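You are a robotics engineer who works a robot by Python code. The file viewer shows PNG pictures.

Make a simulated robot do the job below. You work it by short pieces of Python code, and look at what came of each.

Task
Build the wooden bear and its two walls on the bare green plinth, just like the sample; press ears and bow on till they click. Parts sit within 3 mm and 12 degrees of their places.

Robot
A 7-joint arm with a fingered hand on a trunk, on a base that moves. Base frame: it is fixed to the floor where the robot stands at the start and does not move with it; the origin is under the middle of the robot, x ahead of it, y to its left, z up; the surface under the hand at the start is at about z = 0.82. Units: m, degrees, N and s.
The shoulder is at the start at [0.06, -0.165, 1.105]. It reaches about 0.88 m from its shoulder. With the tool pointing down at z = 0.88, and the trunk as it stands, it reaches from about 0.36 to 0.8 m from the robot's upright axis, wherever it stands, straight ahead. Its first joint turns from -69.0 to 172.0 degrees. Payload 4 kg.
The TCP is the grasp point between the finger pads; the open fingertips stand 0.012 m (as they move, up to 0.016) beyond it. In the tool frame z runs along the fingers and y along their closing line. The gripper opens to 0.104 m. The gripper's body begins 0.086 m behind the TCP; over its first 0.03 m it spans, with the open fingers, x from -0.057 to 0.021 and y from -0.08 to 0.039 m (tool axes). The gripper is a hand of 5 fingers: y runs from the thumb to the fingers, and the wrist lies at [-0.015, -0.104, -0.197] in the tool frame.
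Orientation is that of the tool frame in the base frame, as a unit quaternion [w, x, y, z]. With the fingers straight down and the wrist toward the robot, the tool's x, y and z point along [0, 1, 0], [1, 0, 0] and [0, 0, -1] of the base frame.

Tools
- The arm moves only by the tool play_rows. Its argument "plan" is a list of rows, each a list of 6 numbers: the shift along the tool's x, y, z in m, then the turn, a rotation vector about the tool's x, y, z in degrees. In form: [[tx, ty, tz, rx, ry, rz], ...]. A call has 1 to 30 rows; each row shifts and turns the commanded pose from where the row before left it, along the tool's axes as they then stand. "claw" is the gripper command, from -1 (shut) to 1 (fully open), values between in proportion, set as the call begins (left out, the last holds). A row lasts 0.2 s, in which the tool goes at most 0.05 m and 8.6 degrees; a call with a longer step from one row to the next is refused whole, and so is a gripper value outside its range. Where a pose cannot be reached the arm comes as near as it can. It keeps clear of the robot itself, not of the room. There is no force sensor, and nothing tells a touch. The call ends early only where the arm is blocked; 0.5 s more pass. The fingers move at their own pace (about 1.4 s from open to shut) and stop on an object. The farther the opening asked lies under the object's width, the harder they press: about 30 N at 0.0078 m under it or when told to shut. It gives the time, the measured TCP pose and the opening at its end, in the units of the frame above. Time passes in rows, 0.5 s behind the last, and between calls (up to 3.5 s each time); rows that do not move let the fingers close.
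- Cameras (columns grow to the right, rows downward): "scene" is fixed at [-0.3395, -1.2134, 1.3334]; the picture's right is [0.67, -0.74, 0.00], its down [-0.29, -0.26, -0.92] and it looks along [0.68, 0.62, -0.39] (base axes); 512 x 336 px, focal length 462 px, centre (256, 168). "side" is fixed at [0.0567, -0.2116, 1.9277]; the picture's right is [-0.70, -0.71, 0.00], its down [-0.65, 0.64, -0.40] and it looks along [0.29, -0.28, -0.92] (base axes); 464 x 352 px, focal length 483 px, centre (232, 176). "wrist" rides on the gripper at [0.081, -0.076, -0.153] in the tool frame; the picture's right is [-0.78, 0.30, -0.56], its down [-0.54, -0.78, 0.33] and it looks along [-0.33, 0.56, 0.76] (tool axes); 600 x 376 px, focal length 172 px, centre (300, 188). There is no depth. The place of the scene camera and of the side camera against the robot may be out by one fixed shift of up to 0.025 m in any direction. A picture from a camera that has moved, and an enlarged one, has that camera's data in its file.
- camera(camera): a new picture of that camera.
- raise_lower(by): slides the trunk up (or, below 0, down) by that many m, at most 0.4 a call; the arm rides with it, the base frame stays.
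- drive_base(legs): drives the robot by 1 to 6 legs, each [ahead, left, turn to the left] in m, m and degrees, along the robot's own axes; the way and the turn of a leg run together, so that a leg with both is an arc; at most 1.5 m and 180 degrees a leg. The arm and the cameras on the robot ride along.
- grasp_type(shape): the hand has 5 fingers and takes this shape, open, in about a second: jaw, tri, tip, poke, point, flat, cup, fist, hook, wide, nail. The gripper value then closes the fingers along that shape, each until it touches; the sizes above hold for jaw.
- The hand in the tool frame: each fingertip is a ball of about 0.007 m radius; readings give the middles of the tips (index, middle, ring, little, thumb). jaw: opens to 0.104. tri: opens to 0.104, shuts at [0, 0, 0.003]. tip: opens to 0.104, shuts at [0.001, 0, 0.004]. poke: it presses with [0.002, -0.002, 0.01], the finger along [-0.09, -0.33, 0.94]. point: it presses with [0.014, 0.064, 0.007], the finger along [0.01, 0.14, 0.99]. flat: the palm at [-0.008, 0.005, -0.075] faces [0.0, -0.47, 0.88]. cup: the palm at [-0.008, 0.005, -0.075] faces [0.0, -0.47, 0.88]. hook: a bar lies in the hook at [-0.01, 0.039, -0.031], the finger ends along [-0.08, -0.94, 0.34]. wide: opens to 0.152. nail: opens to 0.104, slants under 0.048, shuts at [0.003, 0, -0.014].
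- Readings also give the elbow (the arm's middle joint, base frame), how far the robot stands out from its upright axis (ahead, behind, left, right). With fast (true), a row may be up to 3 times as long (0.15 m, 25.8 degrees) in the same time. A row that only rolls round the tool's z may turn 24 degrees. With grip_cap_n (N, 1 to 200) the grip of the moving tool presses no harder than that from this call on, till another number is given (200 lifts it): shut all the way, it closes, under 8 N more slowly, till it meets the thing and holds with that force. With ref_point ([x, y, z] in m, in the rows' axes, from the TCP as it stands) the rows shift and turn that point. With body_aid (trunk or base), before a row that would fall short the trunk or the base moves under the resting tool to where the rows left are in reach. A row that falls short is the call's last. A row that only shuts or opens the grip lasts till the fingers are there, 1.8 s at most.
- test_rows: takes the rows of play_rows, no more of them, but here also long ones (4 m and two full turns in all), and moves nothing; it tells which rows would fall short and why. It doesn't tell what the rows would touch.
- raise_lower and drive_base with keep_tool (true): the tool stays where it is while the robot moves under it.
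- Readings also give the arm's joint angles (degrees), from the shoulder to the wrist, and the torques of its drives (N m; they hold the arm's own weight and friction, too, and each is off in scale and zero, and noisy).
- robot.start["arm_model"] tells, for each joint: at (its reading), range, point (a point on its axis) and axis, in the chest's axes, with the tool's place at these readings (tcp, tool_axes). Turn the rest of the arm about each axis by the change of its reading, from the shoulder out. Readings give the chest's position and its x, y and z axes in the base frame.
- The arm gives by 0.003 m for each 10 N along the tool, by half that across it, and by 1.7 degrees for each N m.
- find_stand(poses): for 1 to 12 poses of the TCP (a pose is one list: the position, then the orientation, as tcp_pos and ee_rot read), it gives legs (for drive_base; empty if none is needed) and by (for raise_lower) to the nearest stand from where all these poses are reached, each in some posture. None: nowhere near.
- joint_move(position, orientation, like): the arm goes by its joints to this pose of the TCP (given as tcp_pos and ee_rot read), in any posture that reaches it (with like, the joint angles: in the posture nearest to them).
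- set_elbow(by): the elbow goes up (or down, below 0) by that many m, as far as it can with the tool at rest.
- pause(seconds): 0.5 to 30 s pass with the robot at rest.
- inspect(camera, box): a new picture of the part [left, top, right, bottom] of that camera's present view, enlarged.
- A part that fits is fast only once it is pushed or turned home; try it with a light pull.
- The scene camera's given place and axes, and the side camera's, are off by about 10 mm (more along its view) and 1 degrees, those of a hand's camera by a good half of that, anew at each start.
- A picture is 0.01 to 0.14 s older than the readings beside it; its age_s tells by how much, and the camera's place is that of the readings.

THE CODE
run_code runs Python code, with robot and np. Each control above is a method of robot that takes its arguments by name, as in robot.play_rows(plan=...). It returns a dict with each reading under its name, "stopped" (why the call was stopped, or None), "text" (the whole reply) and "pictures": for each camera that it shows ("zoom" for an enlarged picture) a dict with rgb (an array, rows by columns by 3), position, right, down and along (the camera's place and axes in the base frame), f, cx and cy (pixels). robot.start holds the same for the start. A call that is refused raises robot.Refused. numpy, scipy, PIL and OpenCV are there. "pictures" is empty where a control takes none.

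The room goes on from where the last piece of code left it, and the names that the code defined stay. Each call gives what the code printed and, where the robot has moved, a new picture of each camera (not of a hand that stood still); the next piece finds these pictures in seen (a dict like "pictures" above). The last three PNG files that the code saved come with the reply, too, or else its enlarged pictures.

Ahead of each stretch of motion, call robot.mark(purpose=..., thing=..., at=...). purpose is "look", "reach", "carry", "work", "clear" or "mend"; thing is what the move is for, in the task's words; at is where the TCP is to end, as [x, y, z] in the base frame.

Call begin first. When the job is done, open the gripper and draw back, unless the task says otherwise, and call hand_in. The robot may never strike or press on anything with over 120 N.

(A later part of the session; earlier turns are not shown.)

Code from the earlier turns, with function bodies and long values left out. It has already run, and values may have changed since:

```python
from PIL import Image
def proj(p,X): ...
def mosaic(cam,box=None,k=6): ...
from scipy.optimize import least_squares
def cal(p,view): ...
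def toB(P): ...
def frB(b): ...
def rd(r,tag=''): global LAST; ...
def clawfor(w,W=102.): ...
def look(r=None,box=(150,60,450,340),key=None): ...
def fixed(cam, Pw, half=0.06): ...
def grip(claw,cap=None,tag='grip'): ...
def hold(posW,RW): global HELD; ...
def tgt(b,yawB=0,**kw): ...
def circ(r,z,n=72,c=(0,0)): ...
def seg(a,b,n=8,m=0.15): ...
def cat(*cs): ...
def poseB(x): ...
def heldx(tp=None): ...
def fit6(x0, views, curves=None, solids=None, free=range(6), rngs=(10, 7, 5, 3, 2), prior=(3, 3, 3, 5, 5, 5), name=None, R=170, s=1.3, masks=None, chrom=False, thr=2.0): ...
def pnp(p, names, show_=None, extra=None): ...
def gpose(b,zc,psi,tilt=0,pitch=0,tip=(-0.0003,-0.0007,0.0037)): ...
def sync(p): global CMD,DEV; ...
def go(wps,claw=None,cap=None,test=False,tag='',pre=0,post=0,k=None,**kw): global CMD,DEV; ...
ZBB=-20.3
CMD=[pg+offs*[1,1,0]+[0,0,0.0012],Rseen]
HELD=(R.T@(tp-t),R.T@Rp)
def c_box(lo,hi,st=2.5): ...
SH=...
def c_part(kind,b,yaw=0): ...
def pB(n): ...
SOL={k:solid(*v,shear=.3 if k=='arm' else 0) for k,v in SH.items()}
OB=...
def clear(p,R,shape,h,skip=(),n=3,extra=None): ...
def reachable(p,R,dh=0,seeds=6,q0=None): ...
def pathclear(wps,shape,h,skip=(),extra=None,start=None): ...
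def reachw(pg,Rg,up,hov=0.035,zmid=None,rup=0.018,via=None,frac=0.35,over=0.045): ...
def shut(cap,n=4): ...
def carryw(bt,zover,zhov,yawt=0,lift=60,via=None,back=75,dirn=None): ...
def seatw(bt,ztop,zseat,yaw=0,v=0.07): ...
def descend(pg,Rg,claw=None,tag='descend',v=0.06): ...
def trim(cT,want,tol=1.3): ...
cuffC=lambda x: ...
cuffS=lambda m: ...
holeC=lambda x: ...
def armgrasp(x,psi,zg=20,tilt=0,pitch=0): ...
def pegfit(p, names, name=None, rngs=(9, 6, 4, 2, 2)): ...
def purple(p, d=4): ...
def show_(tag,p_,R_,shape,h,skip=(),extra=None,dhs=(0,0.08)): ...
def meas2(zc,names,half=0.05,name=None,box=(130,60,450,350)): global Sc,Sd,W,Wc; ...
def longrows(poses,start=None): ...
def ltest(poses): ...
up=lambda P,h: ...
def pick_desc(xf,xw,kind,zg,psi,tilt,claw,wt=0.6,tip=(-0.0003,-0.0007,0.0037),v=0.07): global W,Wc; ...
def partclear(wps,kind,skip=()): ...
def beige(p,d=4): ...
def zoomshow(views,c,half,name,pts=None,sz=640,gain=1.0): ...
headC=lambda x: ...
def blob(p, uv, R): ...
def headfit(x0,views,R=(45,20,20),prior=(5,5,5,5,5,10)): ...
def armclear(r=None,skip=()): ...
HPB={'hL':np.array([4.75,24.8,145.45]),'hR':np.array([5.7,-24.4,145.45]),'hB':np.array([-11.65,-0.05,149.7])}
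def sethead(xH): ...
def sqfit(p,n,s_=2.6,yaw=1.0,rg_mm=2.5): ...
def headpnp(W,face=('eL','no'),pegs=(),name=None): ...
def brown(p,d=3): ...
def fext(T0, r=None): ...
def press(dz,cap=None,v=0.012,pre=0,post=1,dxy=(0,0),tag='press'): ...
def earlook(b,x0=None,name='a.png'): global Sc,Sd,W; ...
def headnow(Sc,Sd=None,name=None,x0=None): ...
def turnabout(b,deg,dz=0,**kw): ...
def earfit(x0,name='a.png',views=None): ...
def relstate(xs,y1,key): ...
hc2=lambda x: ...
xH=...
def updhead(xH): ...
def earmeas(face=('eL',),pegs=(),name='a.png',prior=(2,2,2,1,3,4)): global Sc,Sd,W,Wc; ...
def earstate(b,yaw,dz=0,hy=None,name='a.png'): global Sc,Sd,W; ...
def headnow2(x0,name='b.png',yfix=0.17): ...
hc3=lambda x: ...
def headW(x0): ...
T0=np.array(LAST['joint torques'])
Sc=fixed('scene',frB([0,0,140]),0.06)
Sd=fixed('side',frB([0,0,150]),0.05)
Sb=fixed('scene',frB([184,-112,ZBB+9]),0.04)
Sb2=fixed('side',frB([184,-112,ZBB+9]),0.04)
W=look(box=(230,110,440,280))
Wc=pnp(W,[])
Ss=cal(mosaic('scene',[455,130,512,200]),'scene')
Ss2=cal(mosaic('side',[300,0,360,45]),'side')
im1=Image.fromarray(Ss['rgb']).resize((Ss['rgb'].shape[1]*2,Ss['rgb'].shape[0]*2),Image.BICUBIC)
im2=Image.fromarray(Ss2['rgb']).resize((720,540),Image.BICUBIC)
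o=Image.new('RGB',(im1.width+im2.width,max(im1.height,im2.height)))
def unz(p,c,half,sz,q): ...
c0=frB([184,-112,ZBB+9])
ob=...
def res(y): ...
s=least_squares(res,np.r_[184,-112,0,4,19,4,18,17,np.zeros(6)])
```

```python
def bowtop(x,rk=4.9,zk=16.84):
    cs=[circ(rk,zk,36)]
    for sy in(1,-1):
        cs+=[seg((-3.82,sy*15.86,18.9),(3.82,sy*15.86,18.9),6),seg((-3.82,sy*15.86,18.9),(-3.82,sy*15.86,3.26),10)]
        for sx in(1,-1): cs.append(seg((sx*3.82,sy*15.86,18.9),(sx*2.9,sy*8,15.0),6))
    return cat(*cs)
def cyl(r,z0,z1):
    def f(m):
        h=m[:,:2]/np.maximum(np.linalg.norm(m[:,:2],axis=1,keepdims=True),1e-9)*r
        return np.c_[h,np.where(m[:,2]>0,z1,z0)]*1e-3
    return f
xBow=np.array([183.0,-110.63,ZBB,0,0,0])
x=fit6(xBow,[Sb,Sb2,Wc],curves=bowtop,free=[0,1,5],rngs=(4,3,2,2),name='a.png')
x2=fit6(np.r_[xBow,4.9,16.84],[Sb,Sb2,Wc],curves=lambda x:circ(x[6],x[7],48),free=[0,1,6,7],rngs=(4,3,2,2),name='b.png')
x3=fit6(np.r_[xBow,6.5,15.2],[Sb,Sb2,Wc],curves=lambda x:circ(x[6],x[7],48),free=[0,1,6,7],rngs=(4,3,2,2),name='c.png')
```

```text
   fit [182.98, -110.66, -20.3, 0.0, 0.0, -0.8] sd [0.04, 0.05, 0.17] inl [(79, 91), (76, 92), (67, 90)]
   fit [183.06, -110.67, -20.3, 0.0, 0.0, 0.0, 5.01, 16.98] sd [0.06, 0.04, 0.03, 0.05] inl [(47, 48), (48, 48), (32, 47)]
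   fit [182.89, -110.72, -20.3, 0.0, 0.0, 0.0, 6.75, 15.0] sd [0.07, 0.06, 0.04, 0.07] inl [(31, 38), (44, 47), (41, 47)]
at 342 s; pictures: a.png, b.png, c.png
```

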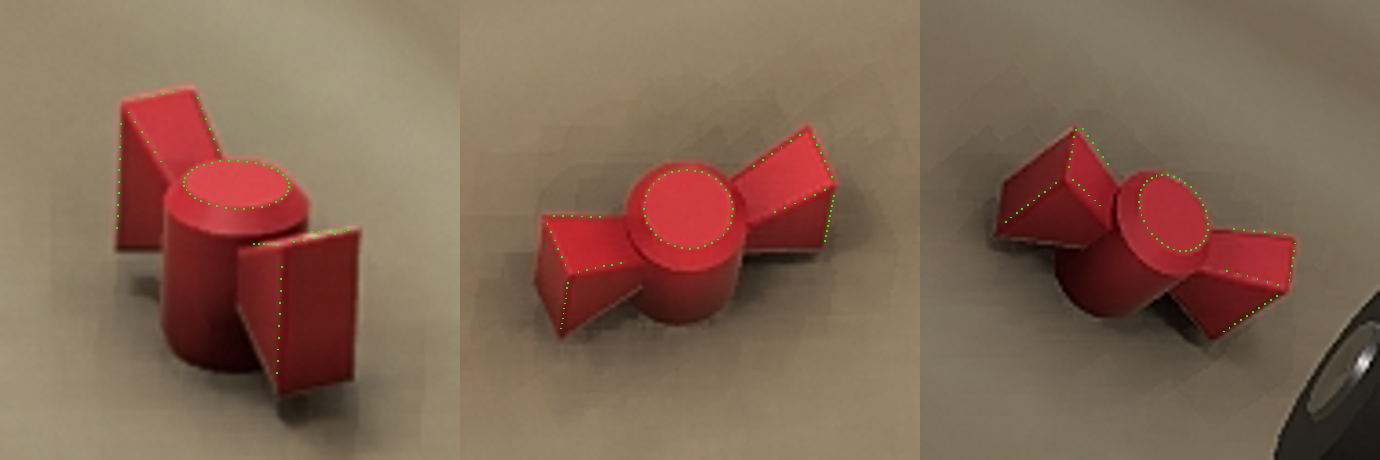

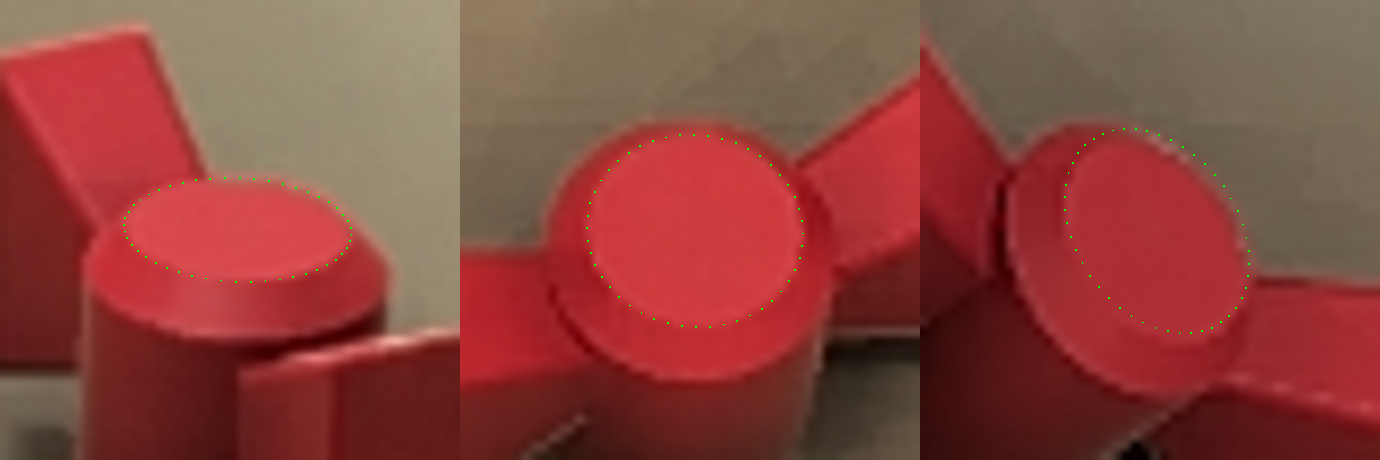

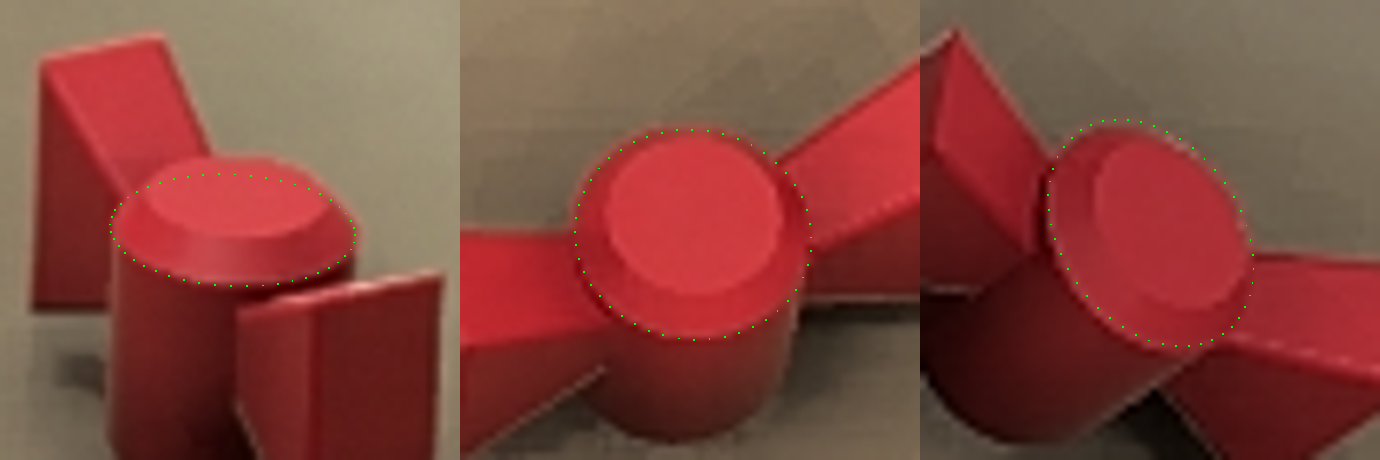

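```python
def bowc(x):
    cs=[circ(5.0,17.0,36),circ(6.8,15.0,40)]
    for sy in(1,-1):
        cs+=[seg((-3.9,sy*15.9,18.95),(3.9,sy*15.9,18.95),6),seg((-3.9,sy*15.9,18.95),(-3.9,sy*15.9,3.15),10)]
        for sx in(1,-1): cs.append(seg((sx*3.9,sy*15.9,18.95),(sx*2.95,sy*8,15.0),6))
        cs.append(seg((-3.9,sy*15.9,3.15),(-2.95,sy*8,7.0),6))
    return cat(*cs)
xBow=np.array([183.0,-110.67,ZBB,0,0,-0.4])
OB['EarR']=c_part('ear',HPB['hR'],-8)
def c_bow(b):
    b=np.array(b,float); a=np.linspace(0,2*np.pi,24,endpoint=False)
    P=[np.c_[6.8*np.cos(a),6.8*np.sin(a),np.full(24,z)] for z in np.linspace(0,16,9)]+[c_box((-4,7,3),(4,16,19),2),c_box((-4,-16,3),(4,-7,19),2)]
    return np.concatenate(P)+b
OB['bow']=c_bow(xBow[:3])
TIP=(0.0005,-0.0007,0.0035)
for zc in(11,12.5):
  for psi in(0,):
    pg,Rg=gpose(xBow,ZBB+zc,psi,tip=TIP); print(zc,psi,'pick',clear(pg,Rg,'tip',15,n=4),reachable(pg,Rg))
    ps,Rs=gpose(HPB['hB'],149.7+zc,psi,tip=TIP)
    for h in(7,10,13): print('   place',h,clear(ps,Rs,'tip',h,n=4))
```

```text
11 0 pick [(-0.5, 'bow', [0, -15, 3]), (3.2, 'board', None), (43.2, 'Head', [87, -86, -167]), (50.5, 'EarR', [87, -86, -167])] ([14.0, 46.0, -19.0, 60.0, 38.0, -35.0, 22.0], np.float64(0.0), 58, [-214.0, -179.0, 310.0])
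   place 7 [(-3.5, 'Head', [0, -7, 3]), (4.5, 'EarL', [2, 15, -1]), (7.4, 'EarR', [2, 15, -1]), (33.9, 'pC', [2, 8, 4])]
   place 10 [(-3.0, 'Head', [0, -10, 3]), (4.4, 'EarL', [2, 17, -1]), (7.4, 'EarR', [2, 17, -1]), (33.9, 'pC', [2, 10, 4])]
   place 13 [(-1.2, 'Head', [0, -13, 3]), (4.2, 'EarL', [2, 13, 4]), (7.1, 'EarR', [2, 13, 4]), (33.9, 'pC', [2, 13, 4])]
12.5 0 pick [(-0.4, 'bow', [0, -15, 3]), (4.7, 'board', None), (43.7, 'Head', [87, -86, -167]), (50.6, 'EarR', [87, -86, -167])] ([12.0, 36.0, -0.0, 60.0, 31.0, -41.0, 9.0], np.float64(0.0), 58, [-230.0, -145.0, 277.0])
   place 7 [(-2.0, 'Head', [0, -7, 3]), (5.1, 'EarL', [2, 15, -1]), (8.0, 'EarR', [2, 15, -1]), (35.4, 'pC', [2, 8, 4])]
   place 10 [(-1.6, 'Head', [0, -10, 3]), (5.1, 'EarL', [2, 17, -1]), (8.0, 'EarR', [2, 17, -1]), (35.4, 'pC', [2, 10, 4])]
   place 13 [(-0.1, 'Head', [0, -13, 3]), (4.5, 'EarL', [2, 13, 4]), (7.4, 'EarR', [2, 13, 4]), (35.4, 'pC', [2, 13, 4])]
at 342 s; pictures: none, as the robot has not moved
```

```python
ZG=12.0
pg,Rg=gpose(xBow,ZBB+ZG,0,tip=TIP)
wps=reachw(pg,Rg,0.038,hov=0.030,zmid=190,rup=0.018,frac=0.5)
pathclear(wps,'tip',23.4)
go(wps,test=True)
print([toB(w['p']).round(0) for w in wps])
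```

```text
path [('Head', (6.2, np.float64(0.0))), ('EarR', (6.8, np.float64(0.0))), ('bow', (22.7, np.float64(11.0))), ('EarL', (30.5, np.float64(0.0))), ('board', (34.2, np.float64(11.0)))]
11 rows: every row is in reach
[array([  6., -24., 202.]), array([ 86., -63., 190.]), array([ 184., -111.,   70.]), array([ 184., -111.,   25.])]
at 342 s; pictures: scene, wrist, side
```

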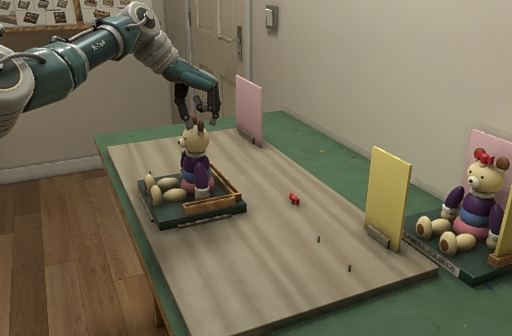

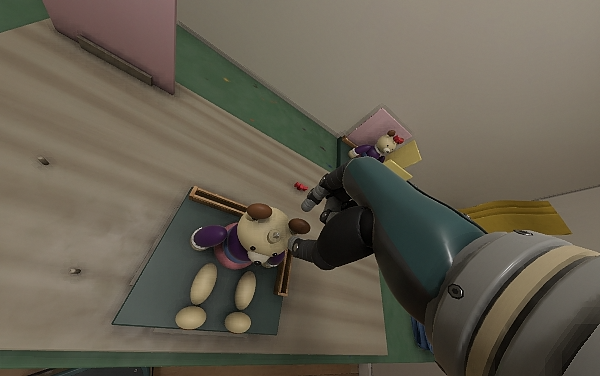

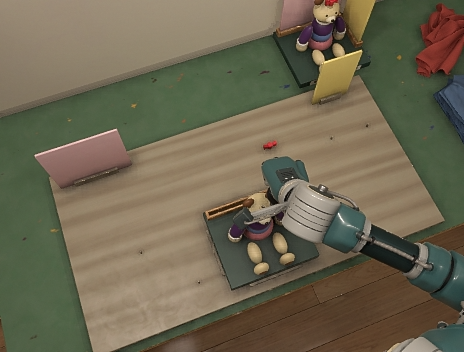

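```python
robot.mark(purpose='reach',thing='bow',at=pg.tolist())
r=go(wps,tag='reach bow',post=1); armclear()
W=look(); Wc=pnp(W,[]); sync(Wc)
xw=fit6(xBow,[Wc],curves=bowc,free=[0,1,5],rngs=(10,7,5,3,2),name='a.png')
Sc=fixed('scene',frB([0,0,140]),0.06); Sd=fixed('side',frB([0,0,150]),0.05)
zoomshow([Sc,Sd],frB([0,0,140]),0.05,'b.png')
```

```text
reach bow (12 rows) t 345.3 tcp [0.3802, -0.6705, 0.8839] B [ 182.5 -112.    24.3] q [0.001, 0.834, 0.551, 0.0] w 0.0296 stopped None
   j [9.9, 44.7, -8.9, 67.9, 34.0, -42.4, 20.2] elbowB [-229. -182.  302.] tq [10.52, 14.67, 6.04, 4.25, -0.22, 0.69, -0.06]
   read-cmd mm(B) [-1.2 -0.8 -0.9] deg(B) [-0.06 -0.1  -0.14]
   arm [(70, 'EarR'), (76, 'Head'), (106, 'EarL')]
   pnp [] shift [0. 0. 0.] [0. 0. 0.] res px None
   seen-cmd mm(B) [-1.09 -1.76 -0.41] deg(B) [-0.1  -0.12 -0.12]
   fit [183.19, -110.2, -20.3, 0.0, 0.0, 0.6] sd [0.02, 0.03, 0.19] inl [(109, 136)]
at 345 s; pictures: scene, wrist, side, a.png, b.png
```

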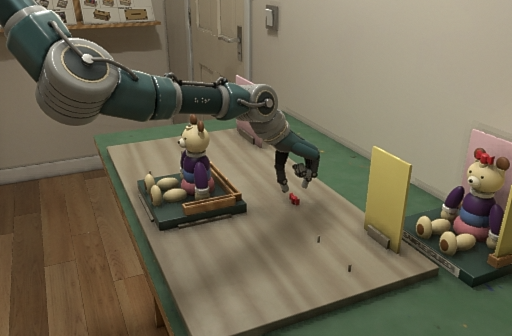

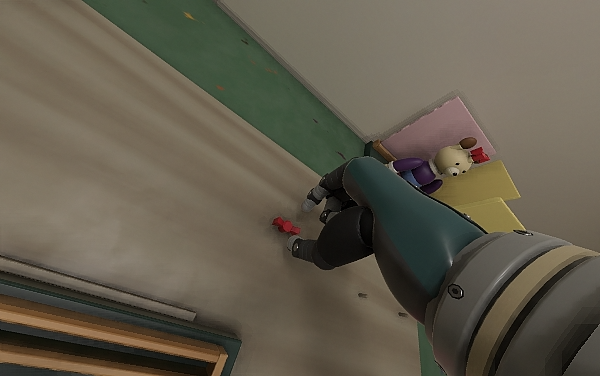

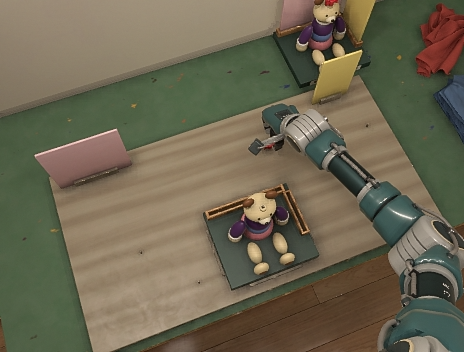

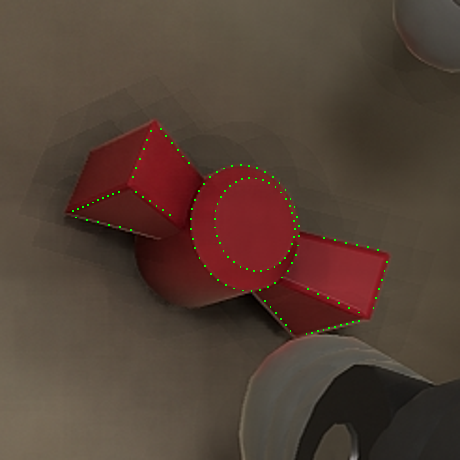

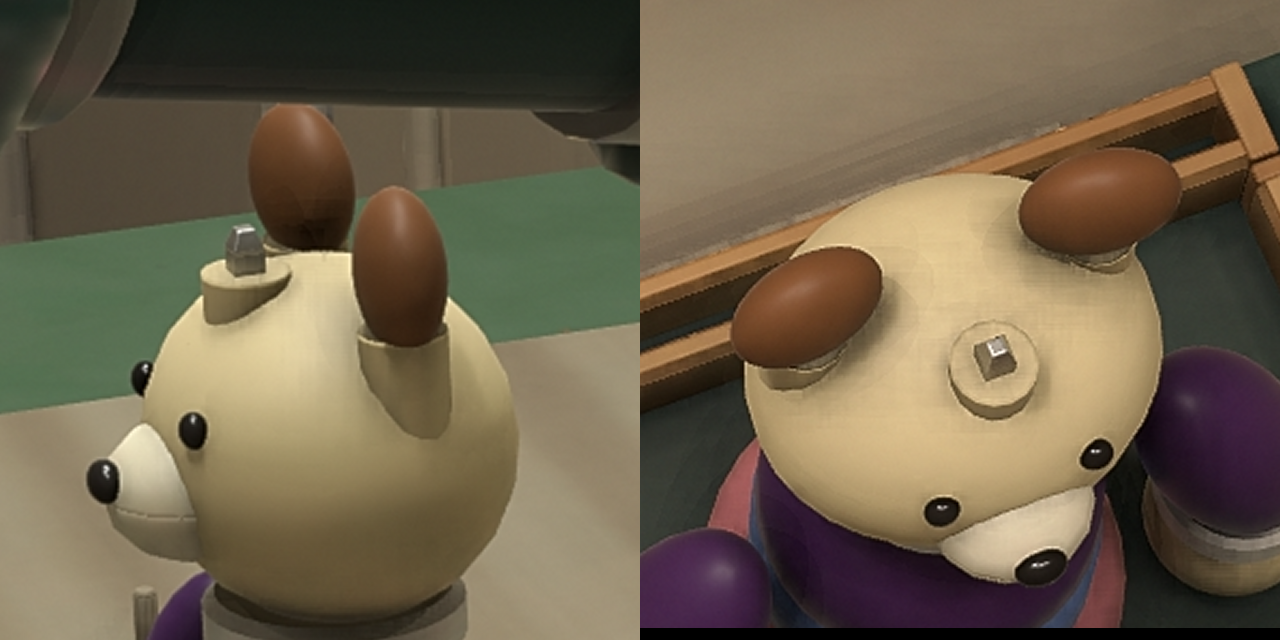

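```python
xH=fit6(xH,[Sc,Sd],solids=[SOL['head']],curves=hc3,rngs=(8,6,4,3,2,2),prior=(1,1,1,2,2,4),name='b.png')
xHf=headfit(xH,[Sc,Sd],R=(22,22),prior=(.3,.3,.3,.5,.5,5))
updhead(xH)
for k,yw in(('hL',7),('hR',-8)):
    xs=fit6(np.r_[HPB[k],0,0,yw],[Sc,Sd],solids=[SOL['ear']],prior=(2,2,3,3,3,6),masks=[brown(Sc,4),brown(Sd,4)],rngs=(8,6,4,3,2,2),name='c.png'); relstate(xs,xH,k)
xg=xBow.copy(); xg[:2]=0.6*xw[:2]+0.4*xBow[:2]
pg,Rg=gpose(xg,ZBB+ZG,0,tip=TIP)
r=descend(pg,Rg,v=0.07)
W=look(); Wc=pnp(W,[]); sync(Wc)
xw=fit6(xg,[Wc],curves=bowc,free=[0,1,5],rngs=(10,7,5,3,2),name='a.png')
cT=CMD[1].T@(frB(xw[:3]+[0,0,ZG])-CMD[0])*1e3; print('off in tool',(cT-np.array(TIP)*1e3).round(2)); print((np.array(r['fingertips'])*1e3).round(1)[[0,4]].tolist())
```

```text
fit [0.52, -0.12, 95.57, 0.36, -0.08, -1.08] sd [0.08, 0.15, 0.05, 0.25, 0.1, 0.58] inl [(60, 63), (50, 79), (49, 64), (62, 76)]
   face [0.3, -0.15, 95.79, 0.43, 0.16, 0.12] [('scene', 'eR'), ('scene', 'no'), ('side', 'eL'), ('side', 'eR')] res [0.1 0.5 0.1 0.3]
{'hL': array([  5.91,  23.97, 145.53]), 'hR': array([  4.99, -25.02, 145.22]), 'hB': array([-11.55,  -0.23, 149.62])}
   fit [5.27, 24.1, 145.5, -0.64, 1.09, 7.2] sd [0.1, 0.26, 0.1, 1.54, 0.51, 0.36] inl [(68, 73), (76, 80)]
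   in head frame [ 4.36 24.62 49.78] nominal [ 5.  24.5 49.8] rel yaw 8.3
   fit [5.33, -25.13, 145.28, -1.71, 0.88, -8.69] sd [0.08, 0.27, 0.1, 1.48, 0.5, 0.6] inl [(72, 75), (61, 62)]
   in head frame [  5.35 -24.61  49.86] nominal [  5.  -24.5  49.8] rel yaw -7.6
descend (4 rows) t 347.0 tcp [0.3809, -0.6706, 0.8546] B [ 183.2 -111.8   -5. ] q [0.001, 0.832, 0.555, -0.001] w 0.0296 stopped None
   j [11.9, 42.3, -10.5, 61.5, 34.7, -38.0, 16.9] elbowB [-226. -172.  298.] tq [11.21, 14.83, 5.71, 4.31, -0.02, 0.6, -0.14]
   read-cmd mm(B) [-0.6 -0.9 -0.2] deg(B) [-0.16 -0.03  0.37]
   pnp [] shift [0. 0. 0.] [0. 0. 0.] res px None
   seen-cmd mm(B) [-1.48 -1.49  0.3 ] deg(B) [-0.14  0.01  0.43]
   fit [182.6, -110.35, -20.3, 0.0, 0.0, 0.06] sd [0.02, 0.02, 0.15] inl [(100, 136)]
off in tool [1.53 0.98 0.29]
[[-0.6, 23.3, 4.0], [-0.1, -23.5, 2.0]]
at 347 s; pictures: scene, wrist, side, b.png, c.png, a.png
```

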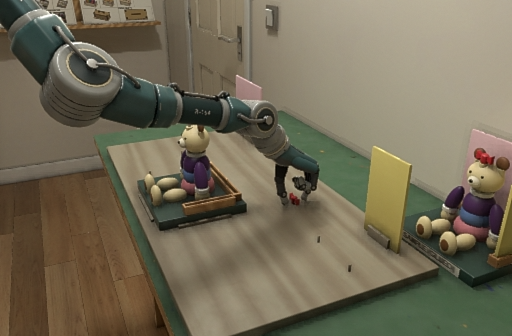

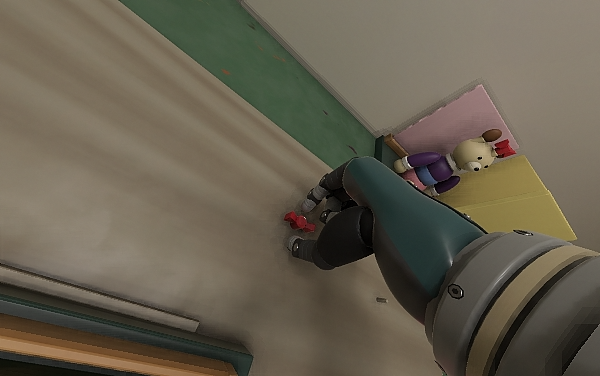

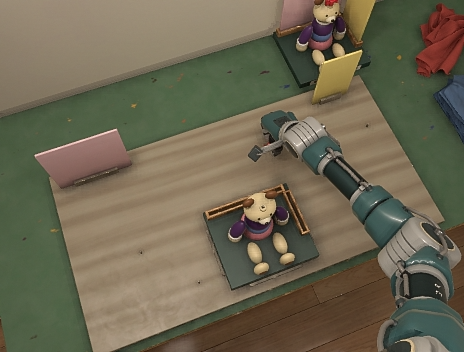

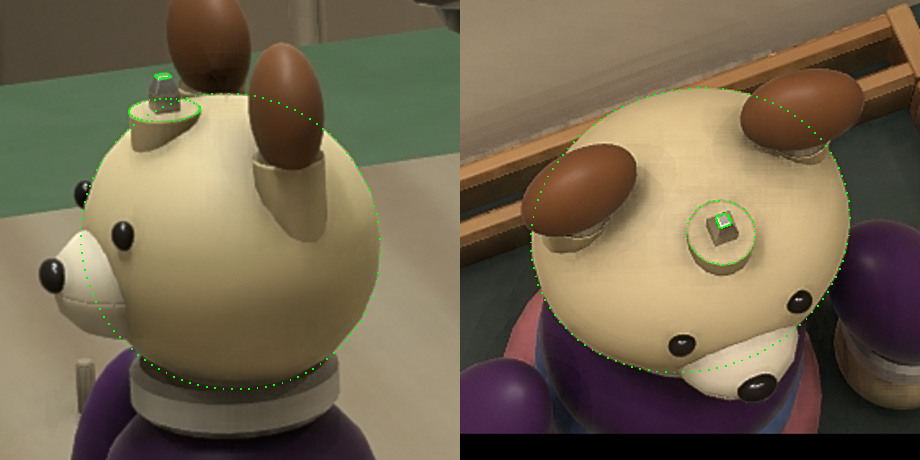

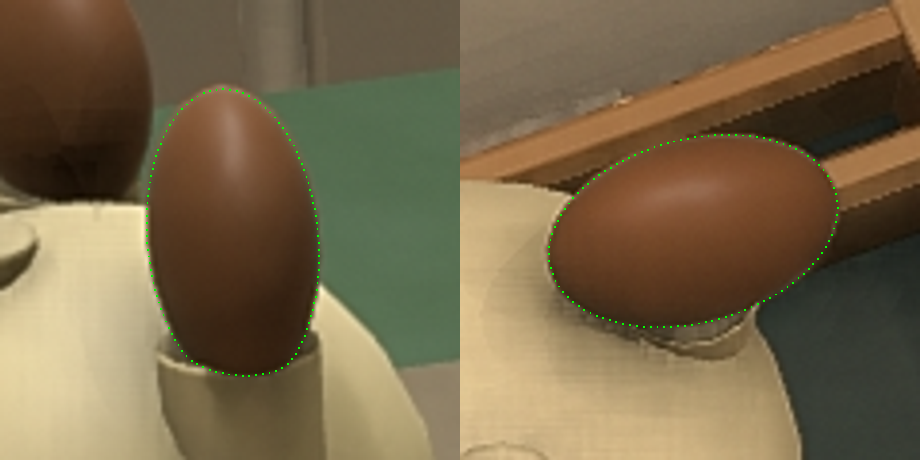

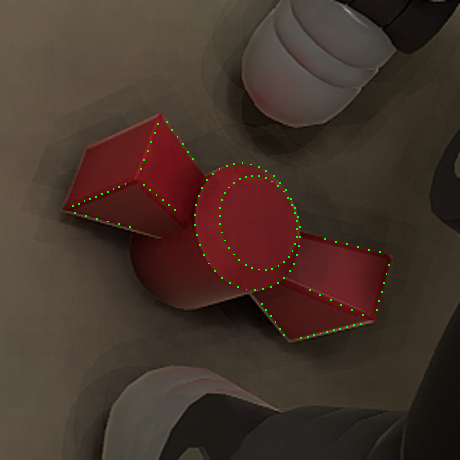

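```python
d=CMD[1]@np.array([1.55,0.9,0.2])*1e-3
r=go([dict(p=CMD[0]+d,v=0.02)],claw=clawfor(21),tag='trim',k=0.25)
W=look(); Wc=pnp(W,[]); sync(Wc)
xw=fit6(xw,[Wc],curves=bowc,free=[0,1,5],rngs=(7,5,3,2),name='a.png')
cT=CMD[1].T@(frB(xw[:3]+[0,0,ZG])-CMD[0])*1e3; print('off in tool',(cT-np.array(TIP)*1e3).round(2)); print((np.array(r['fingertips'])*1e3).round(1)[[0,4]].tolist())
```

```text
trim (1 rows) t 347.7 tcp [0.3826, -0.6711, 0.854] B [ 185.  -111.6   -5.6] q [0.001, 0.832, 0.555, -0.001] w 0.0248 stopped None
   j [12.2, 42.2, -10.6, 61.2, 34.6, -38.0, 16.8] elbowB [-228. -168.  297.] tq [10.69, 14.3, 5.71, 4.73, -0.14, 0.68, -0.06]
   read-cmd mm(B) [ 1.7 -0.8 -0.8] deg(B) [-0.02 -0.04 -0.06]
   pnp [] shift [0. 0. 0.] [0. 0. 0.] res px None
   seen-cmd mm(B) [ 1.51 -1.51 -0.16] deg(B) [-0.06 -0.08 -0.03]
   fit [183.57, -110.79, -20.3, 0.0, 0.0, 0.12] sd [0.02, 0.02, 0.14] inl [(100, 137)]
off in tool [ 1.05 -0.46 -0.07]
[[-0.1, 17.9, 3.8], [0.0, -17.9, 3.1]]
at 348 s; pictures: scene, wrist, side, a.png
```

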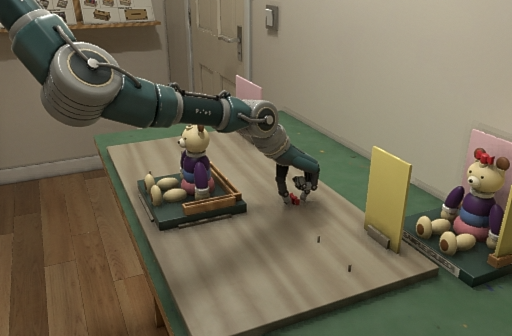

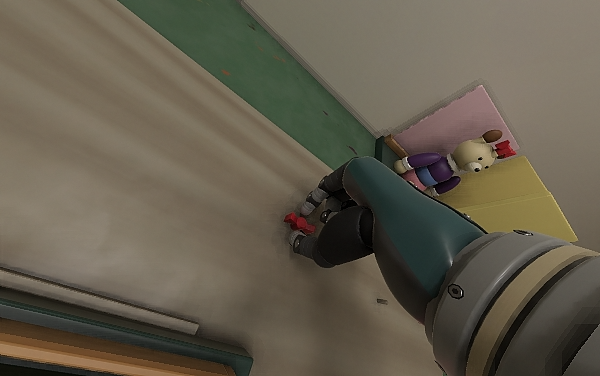

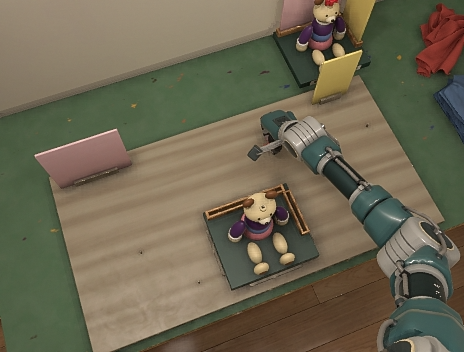

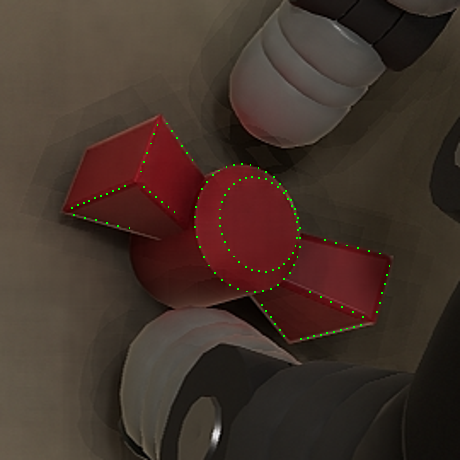

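```python
d=CMD[1]@np.array([1.2,-0.1,0.0])*1e-3
r=go([dict(p=CMD[0]+d,v=0.02)],tag='trim',k=0)
r=shut(8,n=1)
W=look(); Wc=pnp(W,[]); sync(Wc)
Sb=fixed('scene',frB([183,-110.6,ZBB+9]),0.04)
xw=fit6(xw,[Wc,Sb],curves=bowc,rngs=(7,5,3,2),prior=(2,2,1,3,3,4),name='a.png')
cT=CMD[1].T@(frB(xw[:3]+[0,0,ZG])-CMD[0])*1e3; print('in tool',(cT).round(2))
```

```text
trim (1 rows) t 348.3 tcp [0.3829, -0.6679, 0.854] B [ 184.  -108.5   -5.6] q [0.001, 0.832, 0.555, -0.001] w 0.0234 stopped None
   j [12.2, 42.0, -10.6, 61.5, 34.1, -38.1, 17.2] elbowB [-225. -168.  296.] tq [10.3, 14.56, 5.9, 4.05, -0.03, 0.74, -0.11]
   read-cmd mm(B) [-0.6  2.6 -0.7] deg(B) [ 0.04  0.03 -0.04]
shut t 349.8 tcp [0.3829, -0.6679, 0.8542] B [ 184.  -108.5   -5.4] q [0.001, 0.832, 0.555, -0.001] w 0.009 stopped None
   j [12.2, 42.0, -10.6, 61.5, 34.2, -38.1, 17.2] elbowB [-225. -168.  296.] tq [10.79, 14.74, 5.66, 4.49, -0.13, 0.63, -0.12]
   read-cmd mm(B) [-0.6  2.6 -0.5] deg(B) [ 0.04  0.03 -0.04]
   tips [[1.0, 11.1, 3.9], [-9.2, -3.3, -51.9], [-0.1, -11.3, 3.3]]
   pnp [] shift [0. 0. 0.] [0. 0. 0.] res px None
   seen-cmd mm(B) [-1.19  2.22 -0.35] deg(B) [ 0.09  0.03 -0.04]
   fit [183.67, -110.48, -20.57, -0.15, 0.94, 1.64] sd [0.09, 0.07, 0.05, 0.19, 0.36, 0.14] inl [(99, 120), (81, 116)]
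in tool [-1.57  0.22  3.35]
at 350 s; pictures: scene, wrist, side, a.png
```

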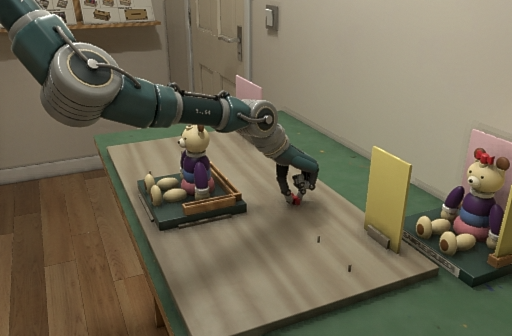

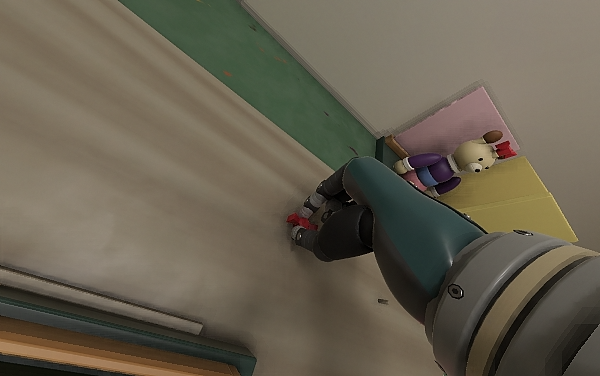

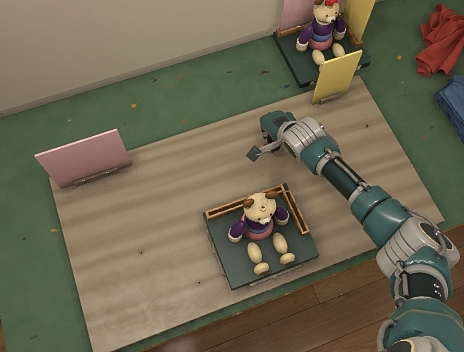

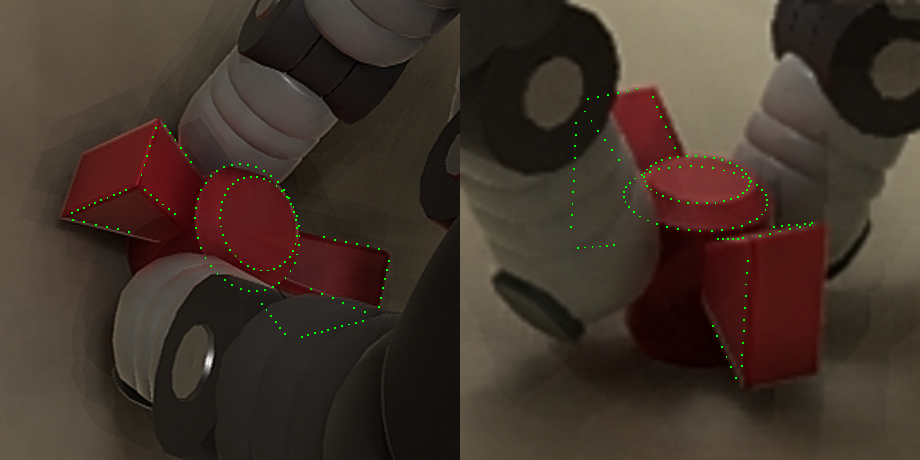

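```python
r=robot.camera(camera='wrist'); print(r.get('t'), r['text'][:300])
W2=look(); Wc2=pnp(W2,[])
x1=fit6(xw,[Wc],curves=bowc,free=[0,1,5],rngs=(4,3,2)); x2=fit6(xw,[Wc2],curves=bowc,free=[0,1,5],rngs=(4,3,2))
xh=xw.copy(); xh[2]=ZBB; xh[3:5]*=0.5
hold(*poseB(xh)); print(heldx())
bt=HPB['hB'][:2]; ztop=HPB['hB'][2]+7.05
wps=[tgt([xh[0],xh[1],60],xh[5],r=0.05),tgt([70,-45,ztop+30],0,r=0.05),tgt([bt[0],bt[1],ztop+27],0,r=0.015),tgt([bt[0],bt[1],ztop+8],0,v=0.06)]
pathclear(wps,'tip',11.2,skip=('bow',)); SH['bow']=(10,7,17,12,19); partclear(wps,'bow',skip=('bow',)); go(wps,test=True)
```

```text
None taken
   pnp [] shift [0. 0. 0.] [0. 0. 0.] res px None
   fit [183.62, -110.46, -20.57, -0.15, 0.94, 1.61] sd [0.03, 0.02, 0.13] inl [(94, 119)]
   fit [183.62, -110.46, -20.57, -0.15, 0.94, 1.62] sd [0.03, 0.02, 0.13] inl [(95, 120)]
[ 1.83669560e+02 -1.10477599e+02 -2.03000000e+01 -7.63341925e-02
  4.72274804e-01  1.63978883e+00]
   path [('board', (3.8, np.float64(0.0))), ('EarL', (11.2, np.float64(12.0))), ('Head', (12.4, np.float64(12.0))), ('EarR', (15.2, np.float64(12.0))), ('pC', (49.5, np.float64(12.0)))]
   part [('Head', (8.0, 12.0)), ('EarR', (12.2, 12.0)), ('EarL', (12.7, 12.0)), ('pC', (45.8, 12.0))]
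12 rows: every row is in reach
at 350 s; pictures: scene, wrist, side, 3381_zoom.png, 3382_zoom.png, 3383_zoom.png
```

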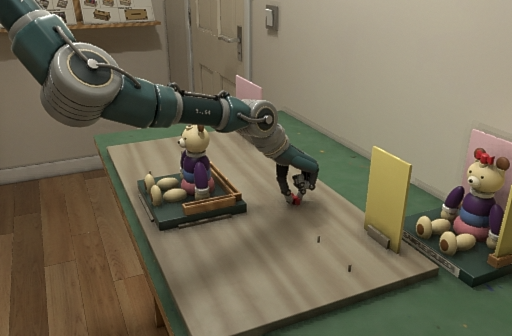

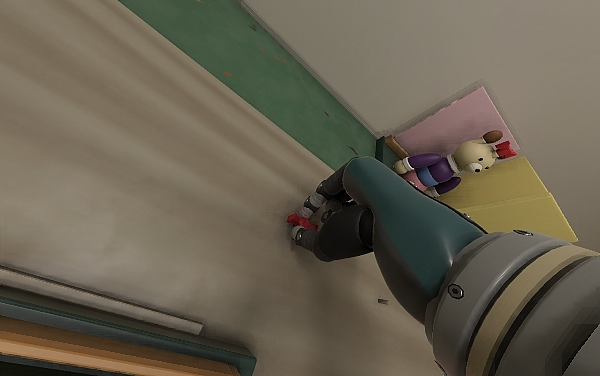

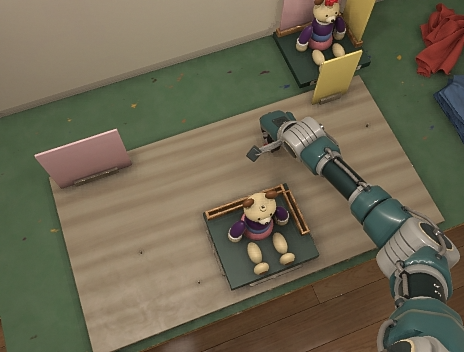

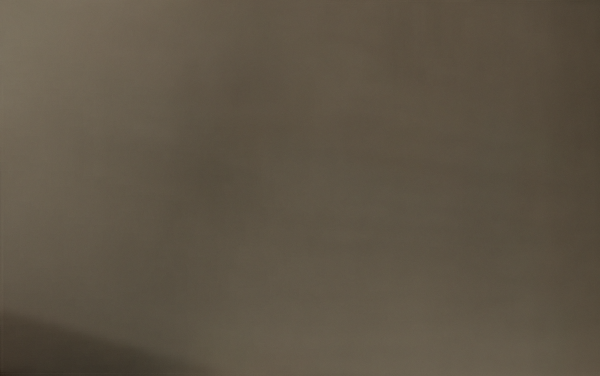

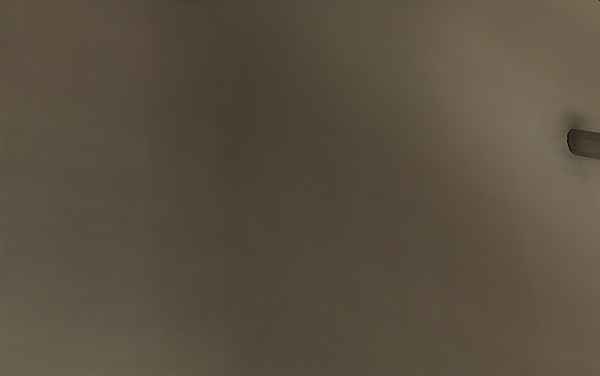

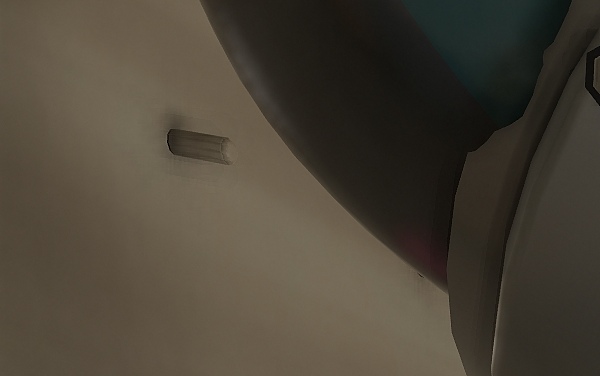

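```python
robot.mark(purpose='carry',thing='bow',at=tgt([*bt,HPB['hB'][2]],0)['p'].tolist())
H0=HELD
r=go([tgt([xh[0],xh[1],ZBB+20],xh[5],v=0.1)],tag='lift')
W=look(); Wc=pnp(W,[]); sync(Wc)
x0=heldx(); Sb=fixed('scene',frB(x0[:3]+[0,0,9]),0.04)
x1=fit6(x0,[Wc,Sb],curves=bowc,rngs=(7,5,3,2),prior=(2,2,1,3,3,4),name='a.png'); print(x0.round(2))
x2=fit6(x0,[Wc],curves=bowc,free=[0,1,5],rngs=(7,5,3,2))
```

```text
lift (3 rows) t 350.8 tcp [0.3816, -0.6677, 0.8746] B [ 182.7 -108.9   15. ] q [0.001, 0.832, 0.555, -0.001] w 0.0096 stopped None
   j [10.5, 43.7, -9.4, 66.5, 33.8, -41.4, 19.4] elbowB [-228. -177.  298.] tq [11.45, 14.91, 6.01, 4.14, -0.02, 0.67, -0.14]
   read-cmd mm(B) [-0.6  0.1  0.3] deg(B) [-0.12  0.48  0.01]
   pnp [] shift [0. 0. 0.] [0. 0. 0.] res px None
   seen-cmd mm(B) [-1.76  0.24  0.41] deg(B) [-0.07  0.5   0.  ]
   fit [181.7, -109.91, 0.21, 0.09, 1.79, 3.26] sd [0.08, 0.07, 0.04, 0.18, 0.31, 0.14] inl [(93, 117), (84, 118)]
[ 1.8178e+02 -1.1025e+02  1.1000e-01 -7.0000e-02  5.0000e-01  1.6400e+00]
   fit [182.06, -110.0, 0.11, -0.07, 0.5, 3.5] sd [0.03, 0.02, 0.14] inl [(96, 117)]
at 351 s; pictures: scene, wrist, side, a.png
```

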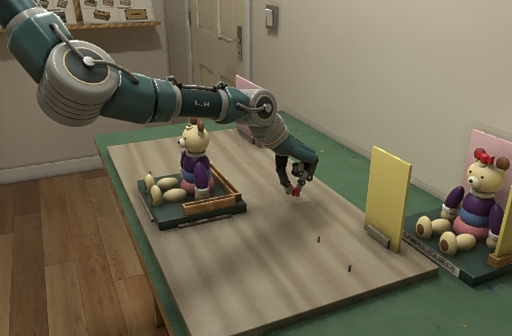

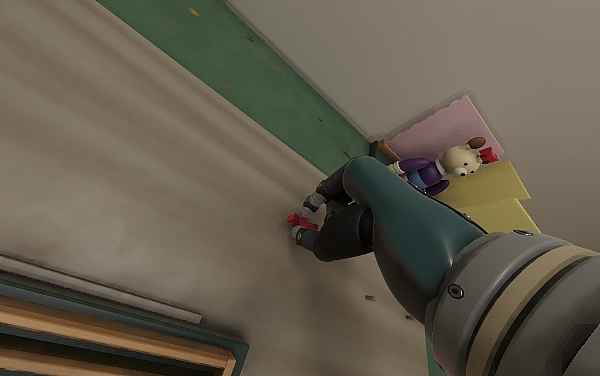

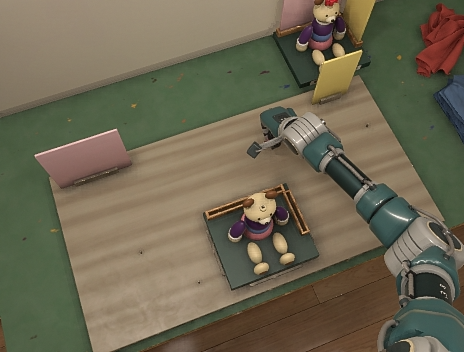

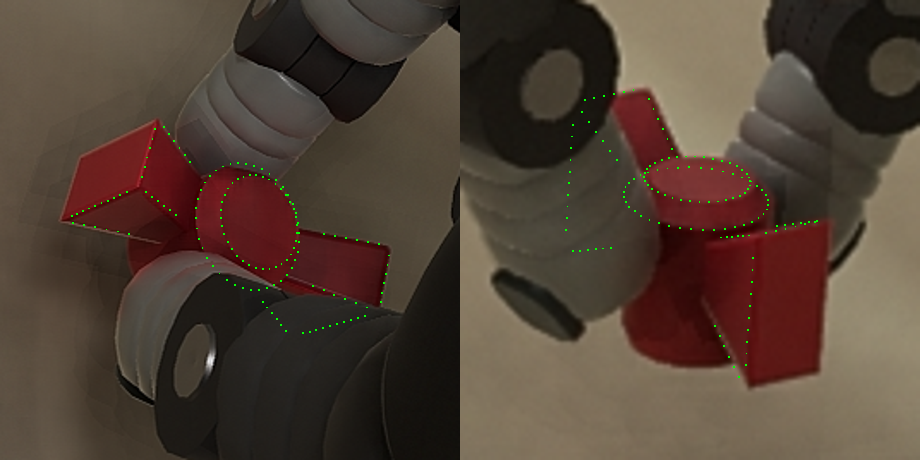

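```python
x1[3:5]*=0.7
hold(*poseB(x1))
wps=[tgt([x1[0]-3,x1[1]+2,90],x1[5],r=0.05),tgt([70,-45,ztop+30],0,r=0.05),tgt([bt[0],bt[1],ztop+27],0,r=0.015),tgt([bt[0],bt[1],ztop+8],0,v=0.06)]
pathclear(wps,'tip',11.2,skip=('bow',)); partclear(wps,'bow',skip=('bow',))
r=go(wps,tag='carry bow',post=1); armclear()
def bowstate(x0=None,name='a.png'):
    global W,Wc,Sc,Sd
    W=look(); Wc=pnp(W,[]); sync(Wc); x0=heldx() if x0 is None else x0
    Sc=fixed('scene',frB([0,0,145]),0.06); Sd=fixed('side',frB([-10,0,155]),0.05)
    print('   held',x0.round(2))
    xw=fit6(x0,[Wc],curves=bowc,free=[0,1,5],rngs=(7,5,3,2))
    xs=fit6(x0,[Sc],curves=bowc,free=[0,2,4,5],rngs=(7,5,3,2),prior=(2,2,2,3,2,3))
    x=fit6(x0,[Wc,Sc],curves=bowc,rngs=(7,5,3,2),prior=(2,2,1,3,3,4),name=name)
    return x,xw,xs
x,xw,xs=bowstate()
zoomshow([Wc,Sc,Sd],frB([-11.5,0,162]),0.03,'b.png',sz=560)
```

```text
path [('EarL', (11.7, np.float64(11.0))), ('Head', (12.2, np.float64(11.0))), ('EarR', (14.7, np.float64(11.0))), ('board', (24.2, np.float64(0.0))), ('pC', (49.6, np.float64(11.0)))]
   part [('Head', (8.0, 11.0)), ('EarR', (12.2, 11.0)), ('EarL', (12.7, 11.0)), ('pC', (45.8, 11.0))]
carry bow (12 rows) t 353.5 tcp [0.2447, -0.4891, 1.0409] B [-13.    2.2 181.3] q [0.009, 0.847, 0.532, 0.005] w 0.0097 stopped None
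   j [-18.9, 48.5, 3.3, 132.4, 16.8, -79.8, 54.5] elbowB [-329. -243.  323.] tq [5.03, 10.98, 6.24, 4.17, -0.47, 0.37, -0.17]
   read-cmd mm(B) [-1.   1.2  1.7] deg(B) [0.12 0.08 0.12]
   arm [(186, 'Head'), (188, 'EarR'), (189, 'EarL')]
   pnp [] shift [0. 0. 0.] [0. 0. 0.] res px None
   seen-cmd mm(B) [-1.61  1.47  1.7 ] deg(B) [0.13 0.08 0.21]
   held [-1.3180e+01  1.2700e+00  1.6636e+02  1.3000e-01  8.0000e-02  2.1000e-01]
   fit [-13.24, 0.95, 166.36, 0.13, 0.08, -1.3] sd [0.03, 0.02, 0.16] inl [(93, 112)]
   fit [-13.35, 1.27, 166.23, 0.13, 1.71, -0.72] sd [0.15, 0.05, 0.57, 0.28] inl [(107, 133)]
   fit [-13.23, 0.9, 166.36, 0.04, 0.22, -1.25] sd [0.09, 0.06, 0.04, 0.17, 0.36, 0.14] inl [(96, 112), (100, 131)]
at 353 s; pictures: scene, wrist, side, a.png, b.png
```

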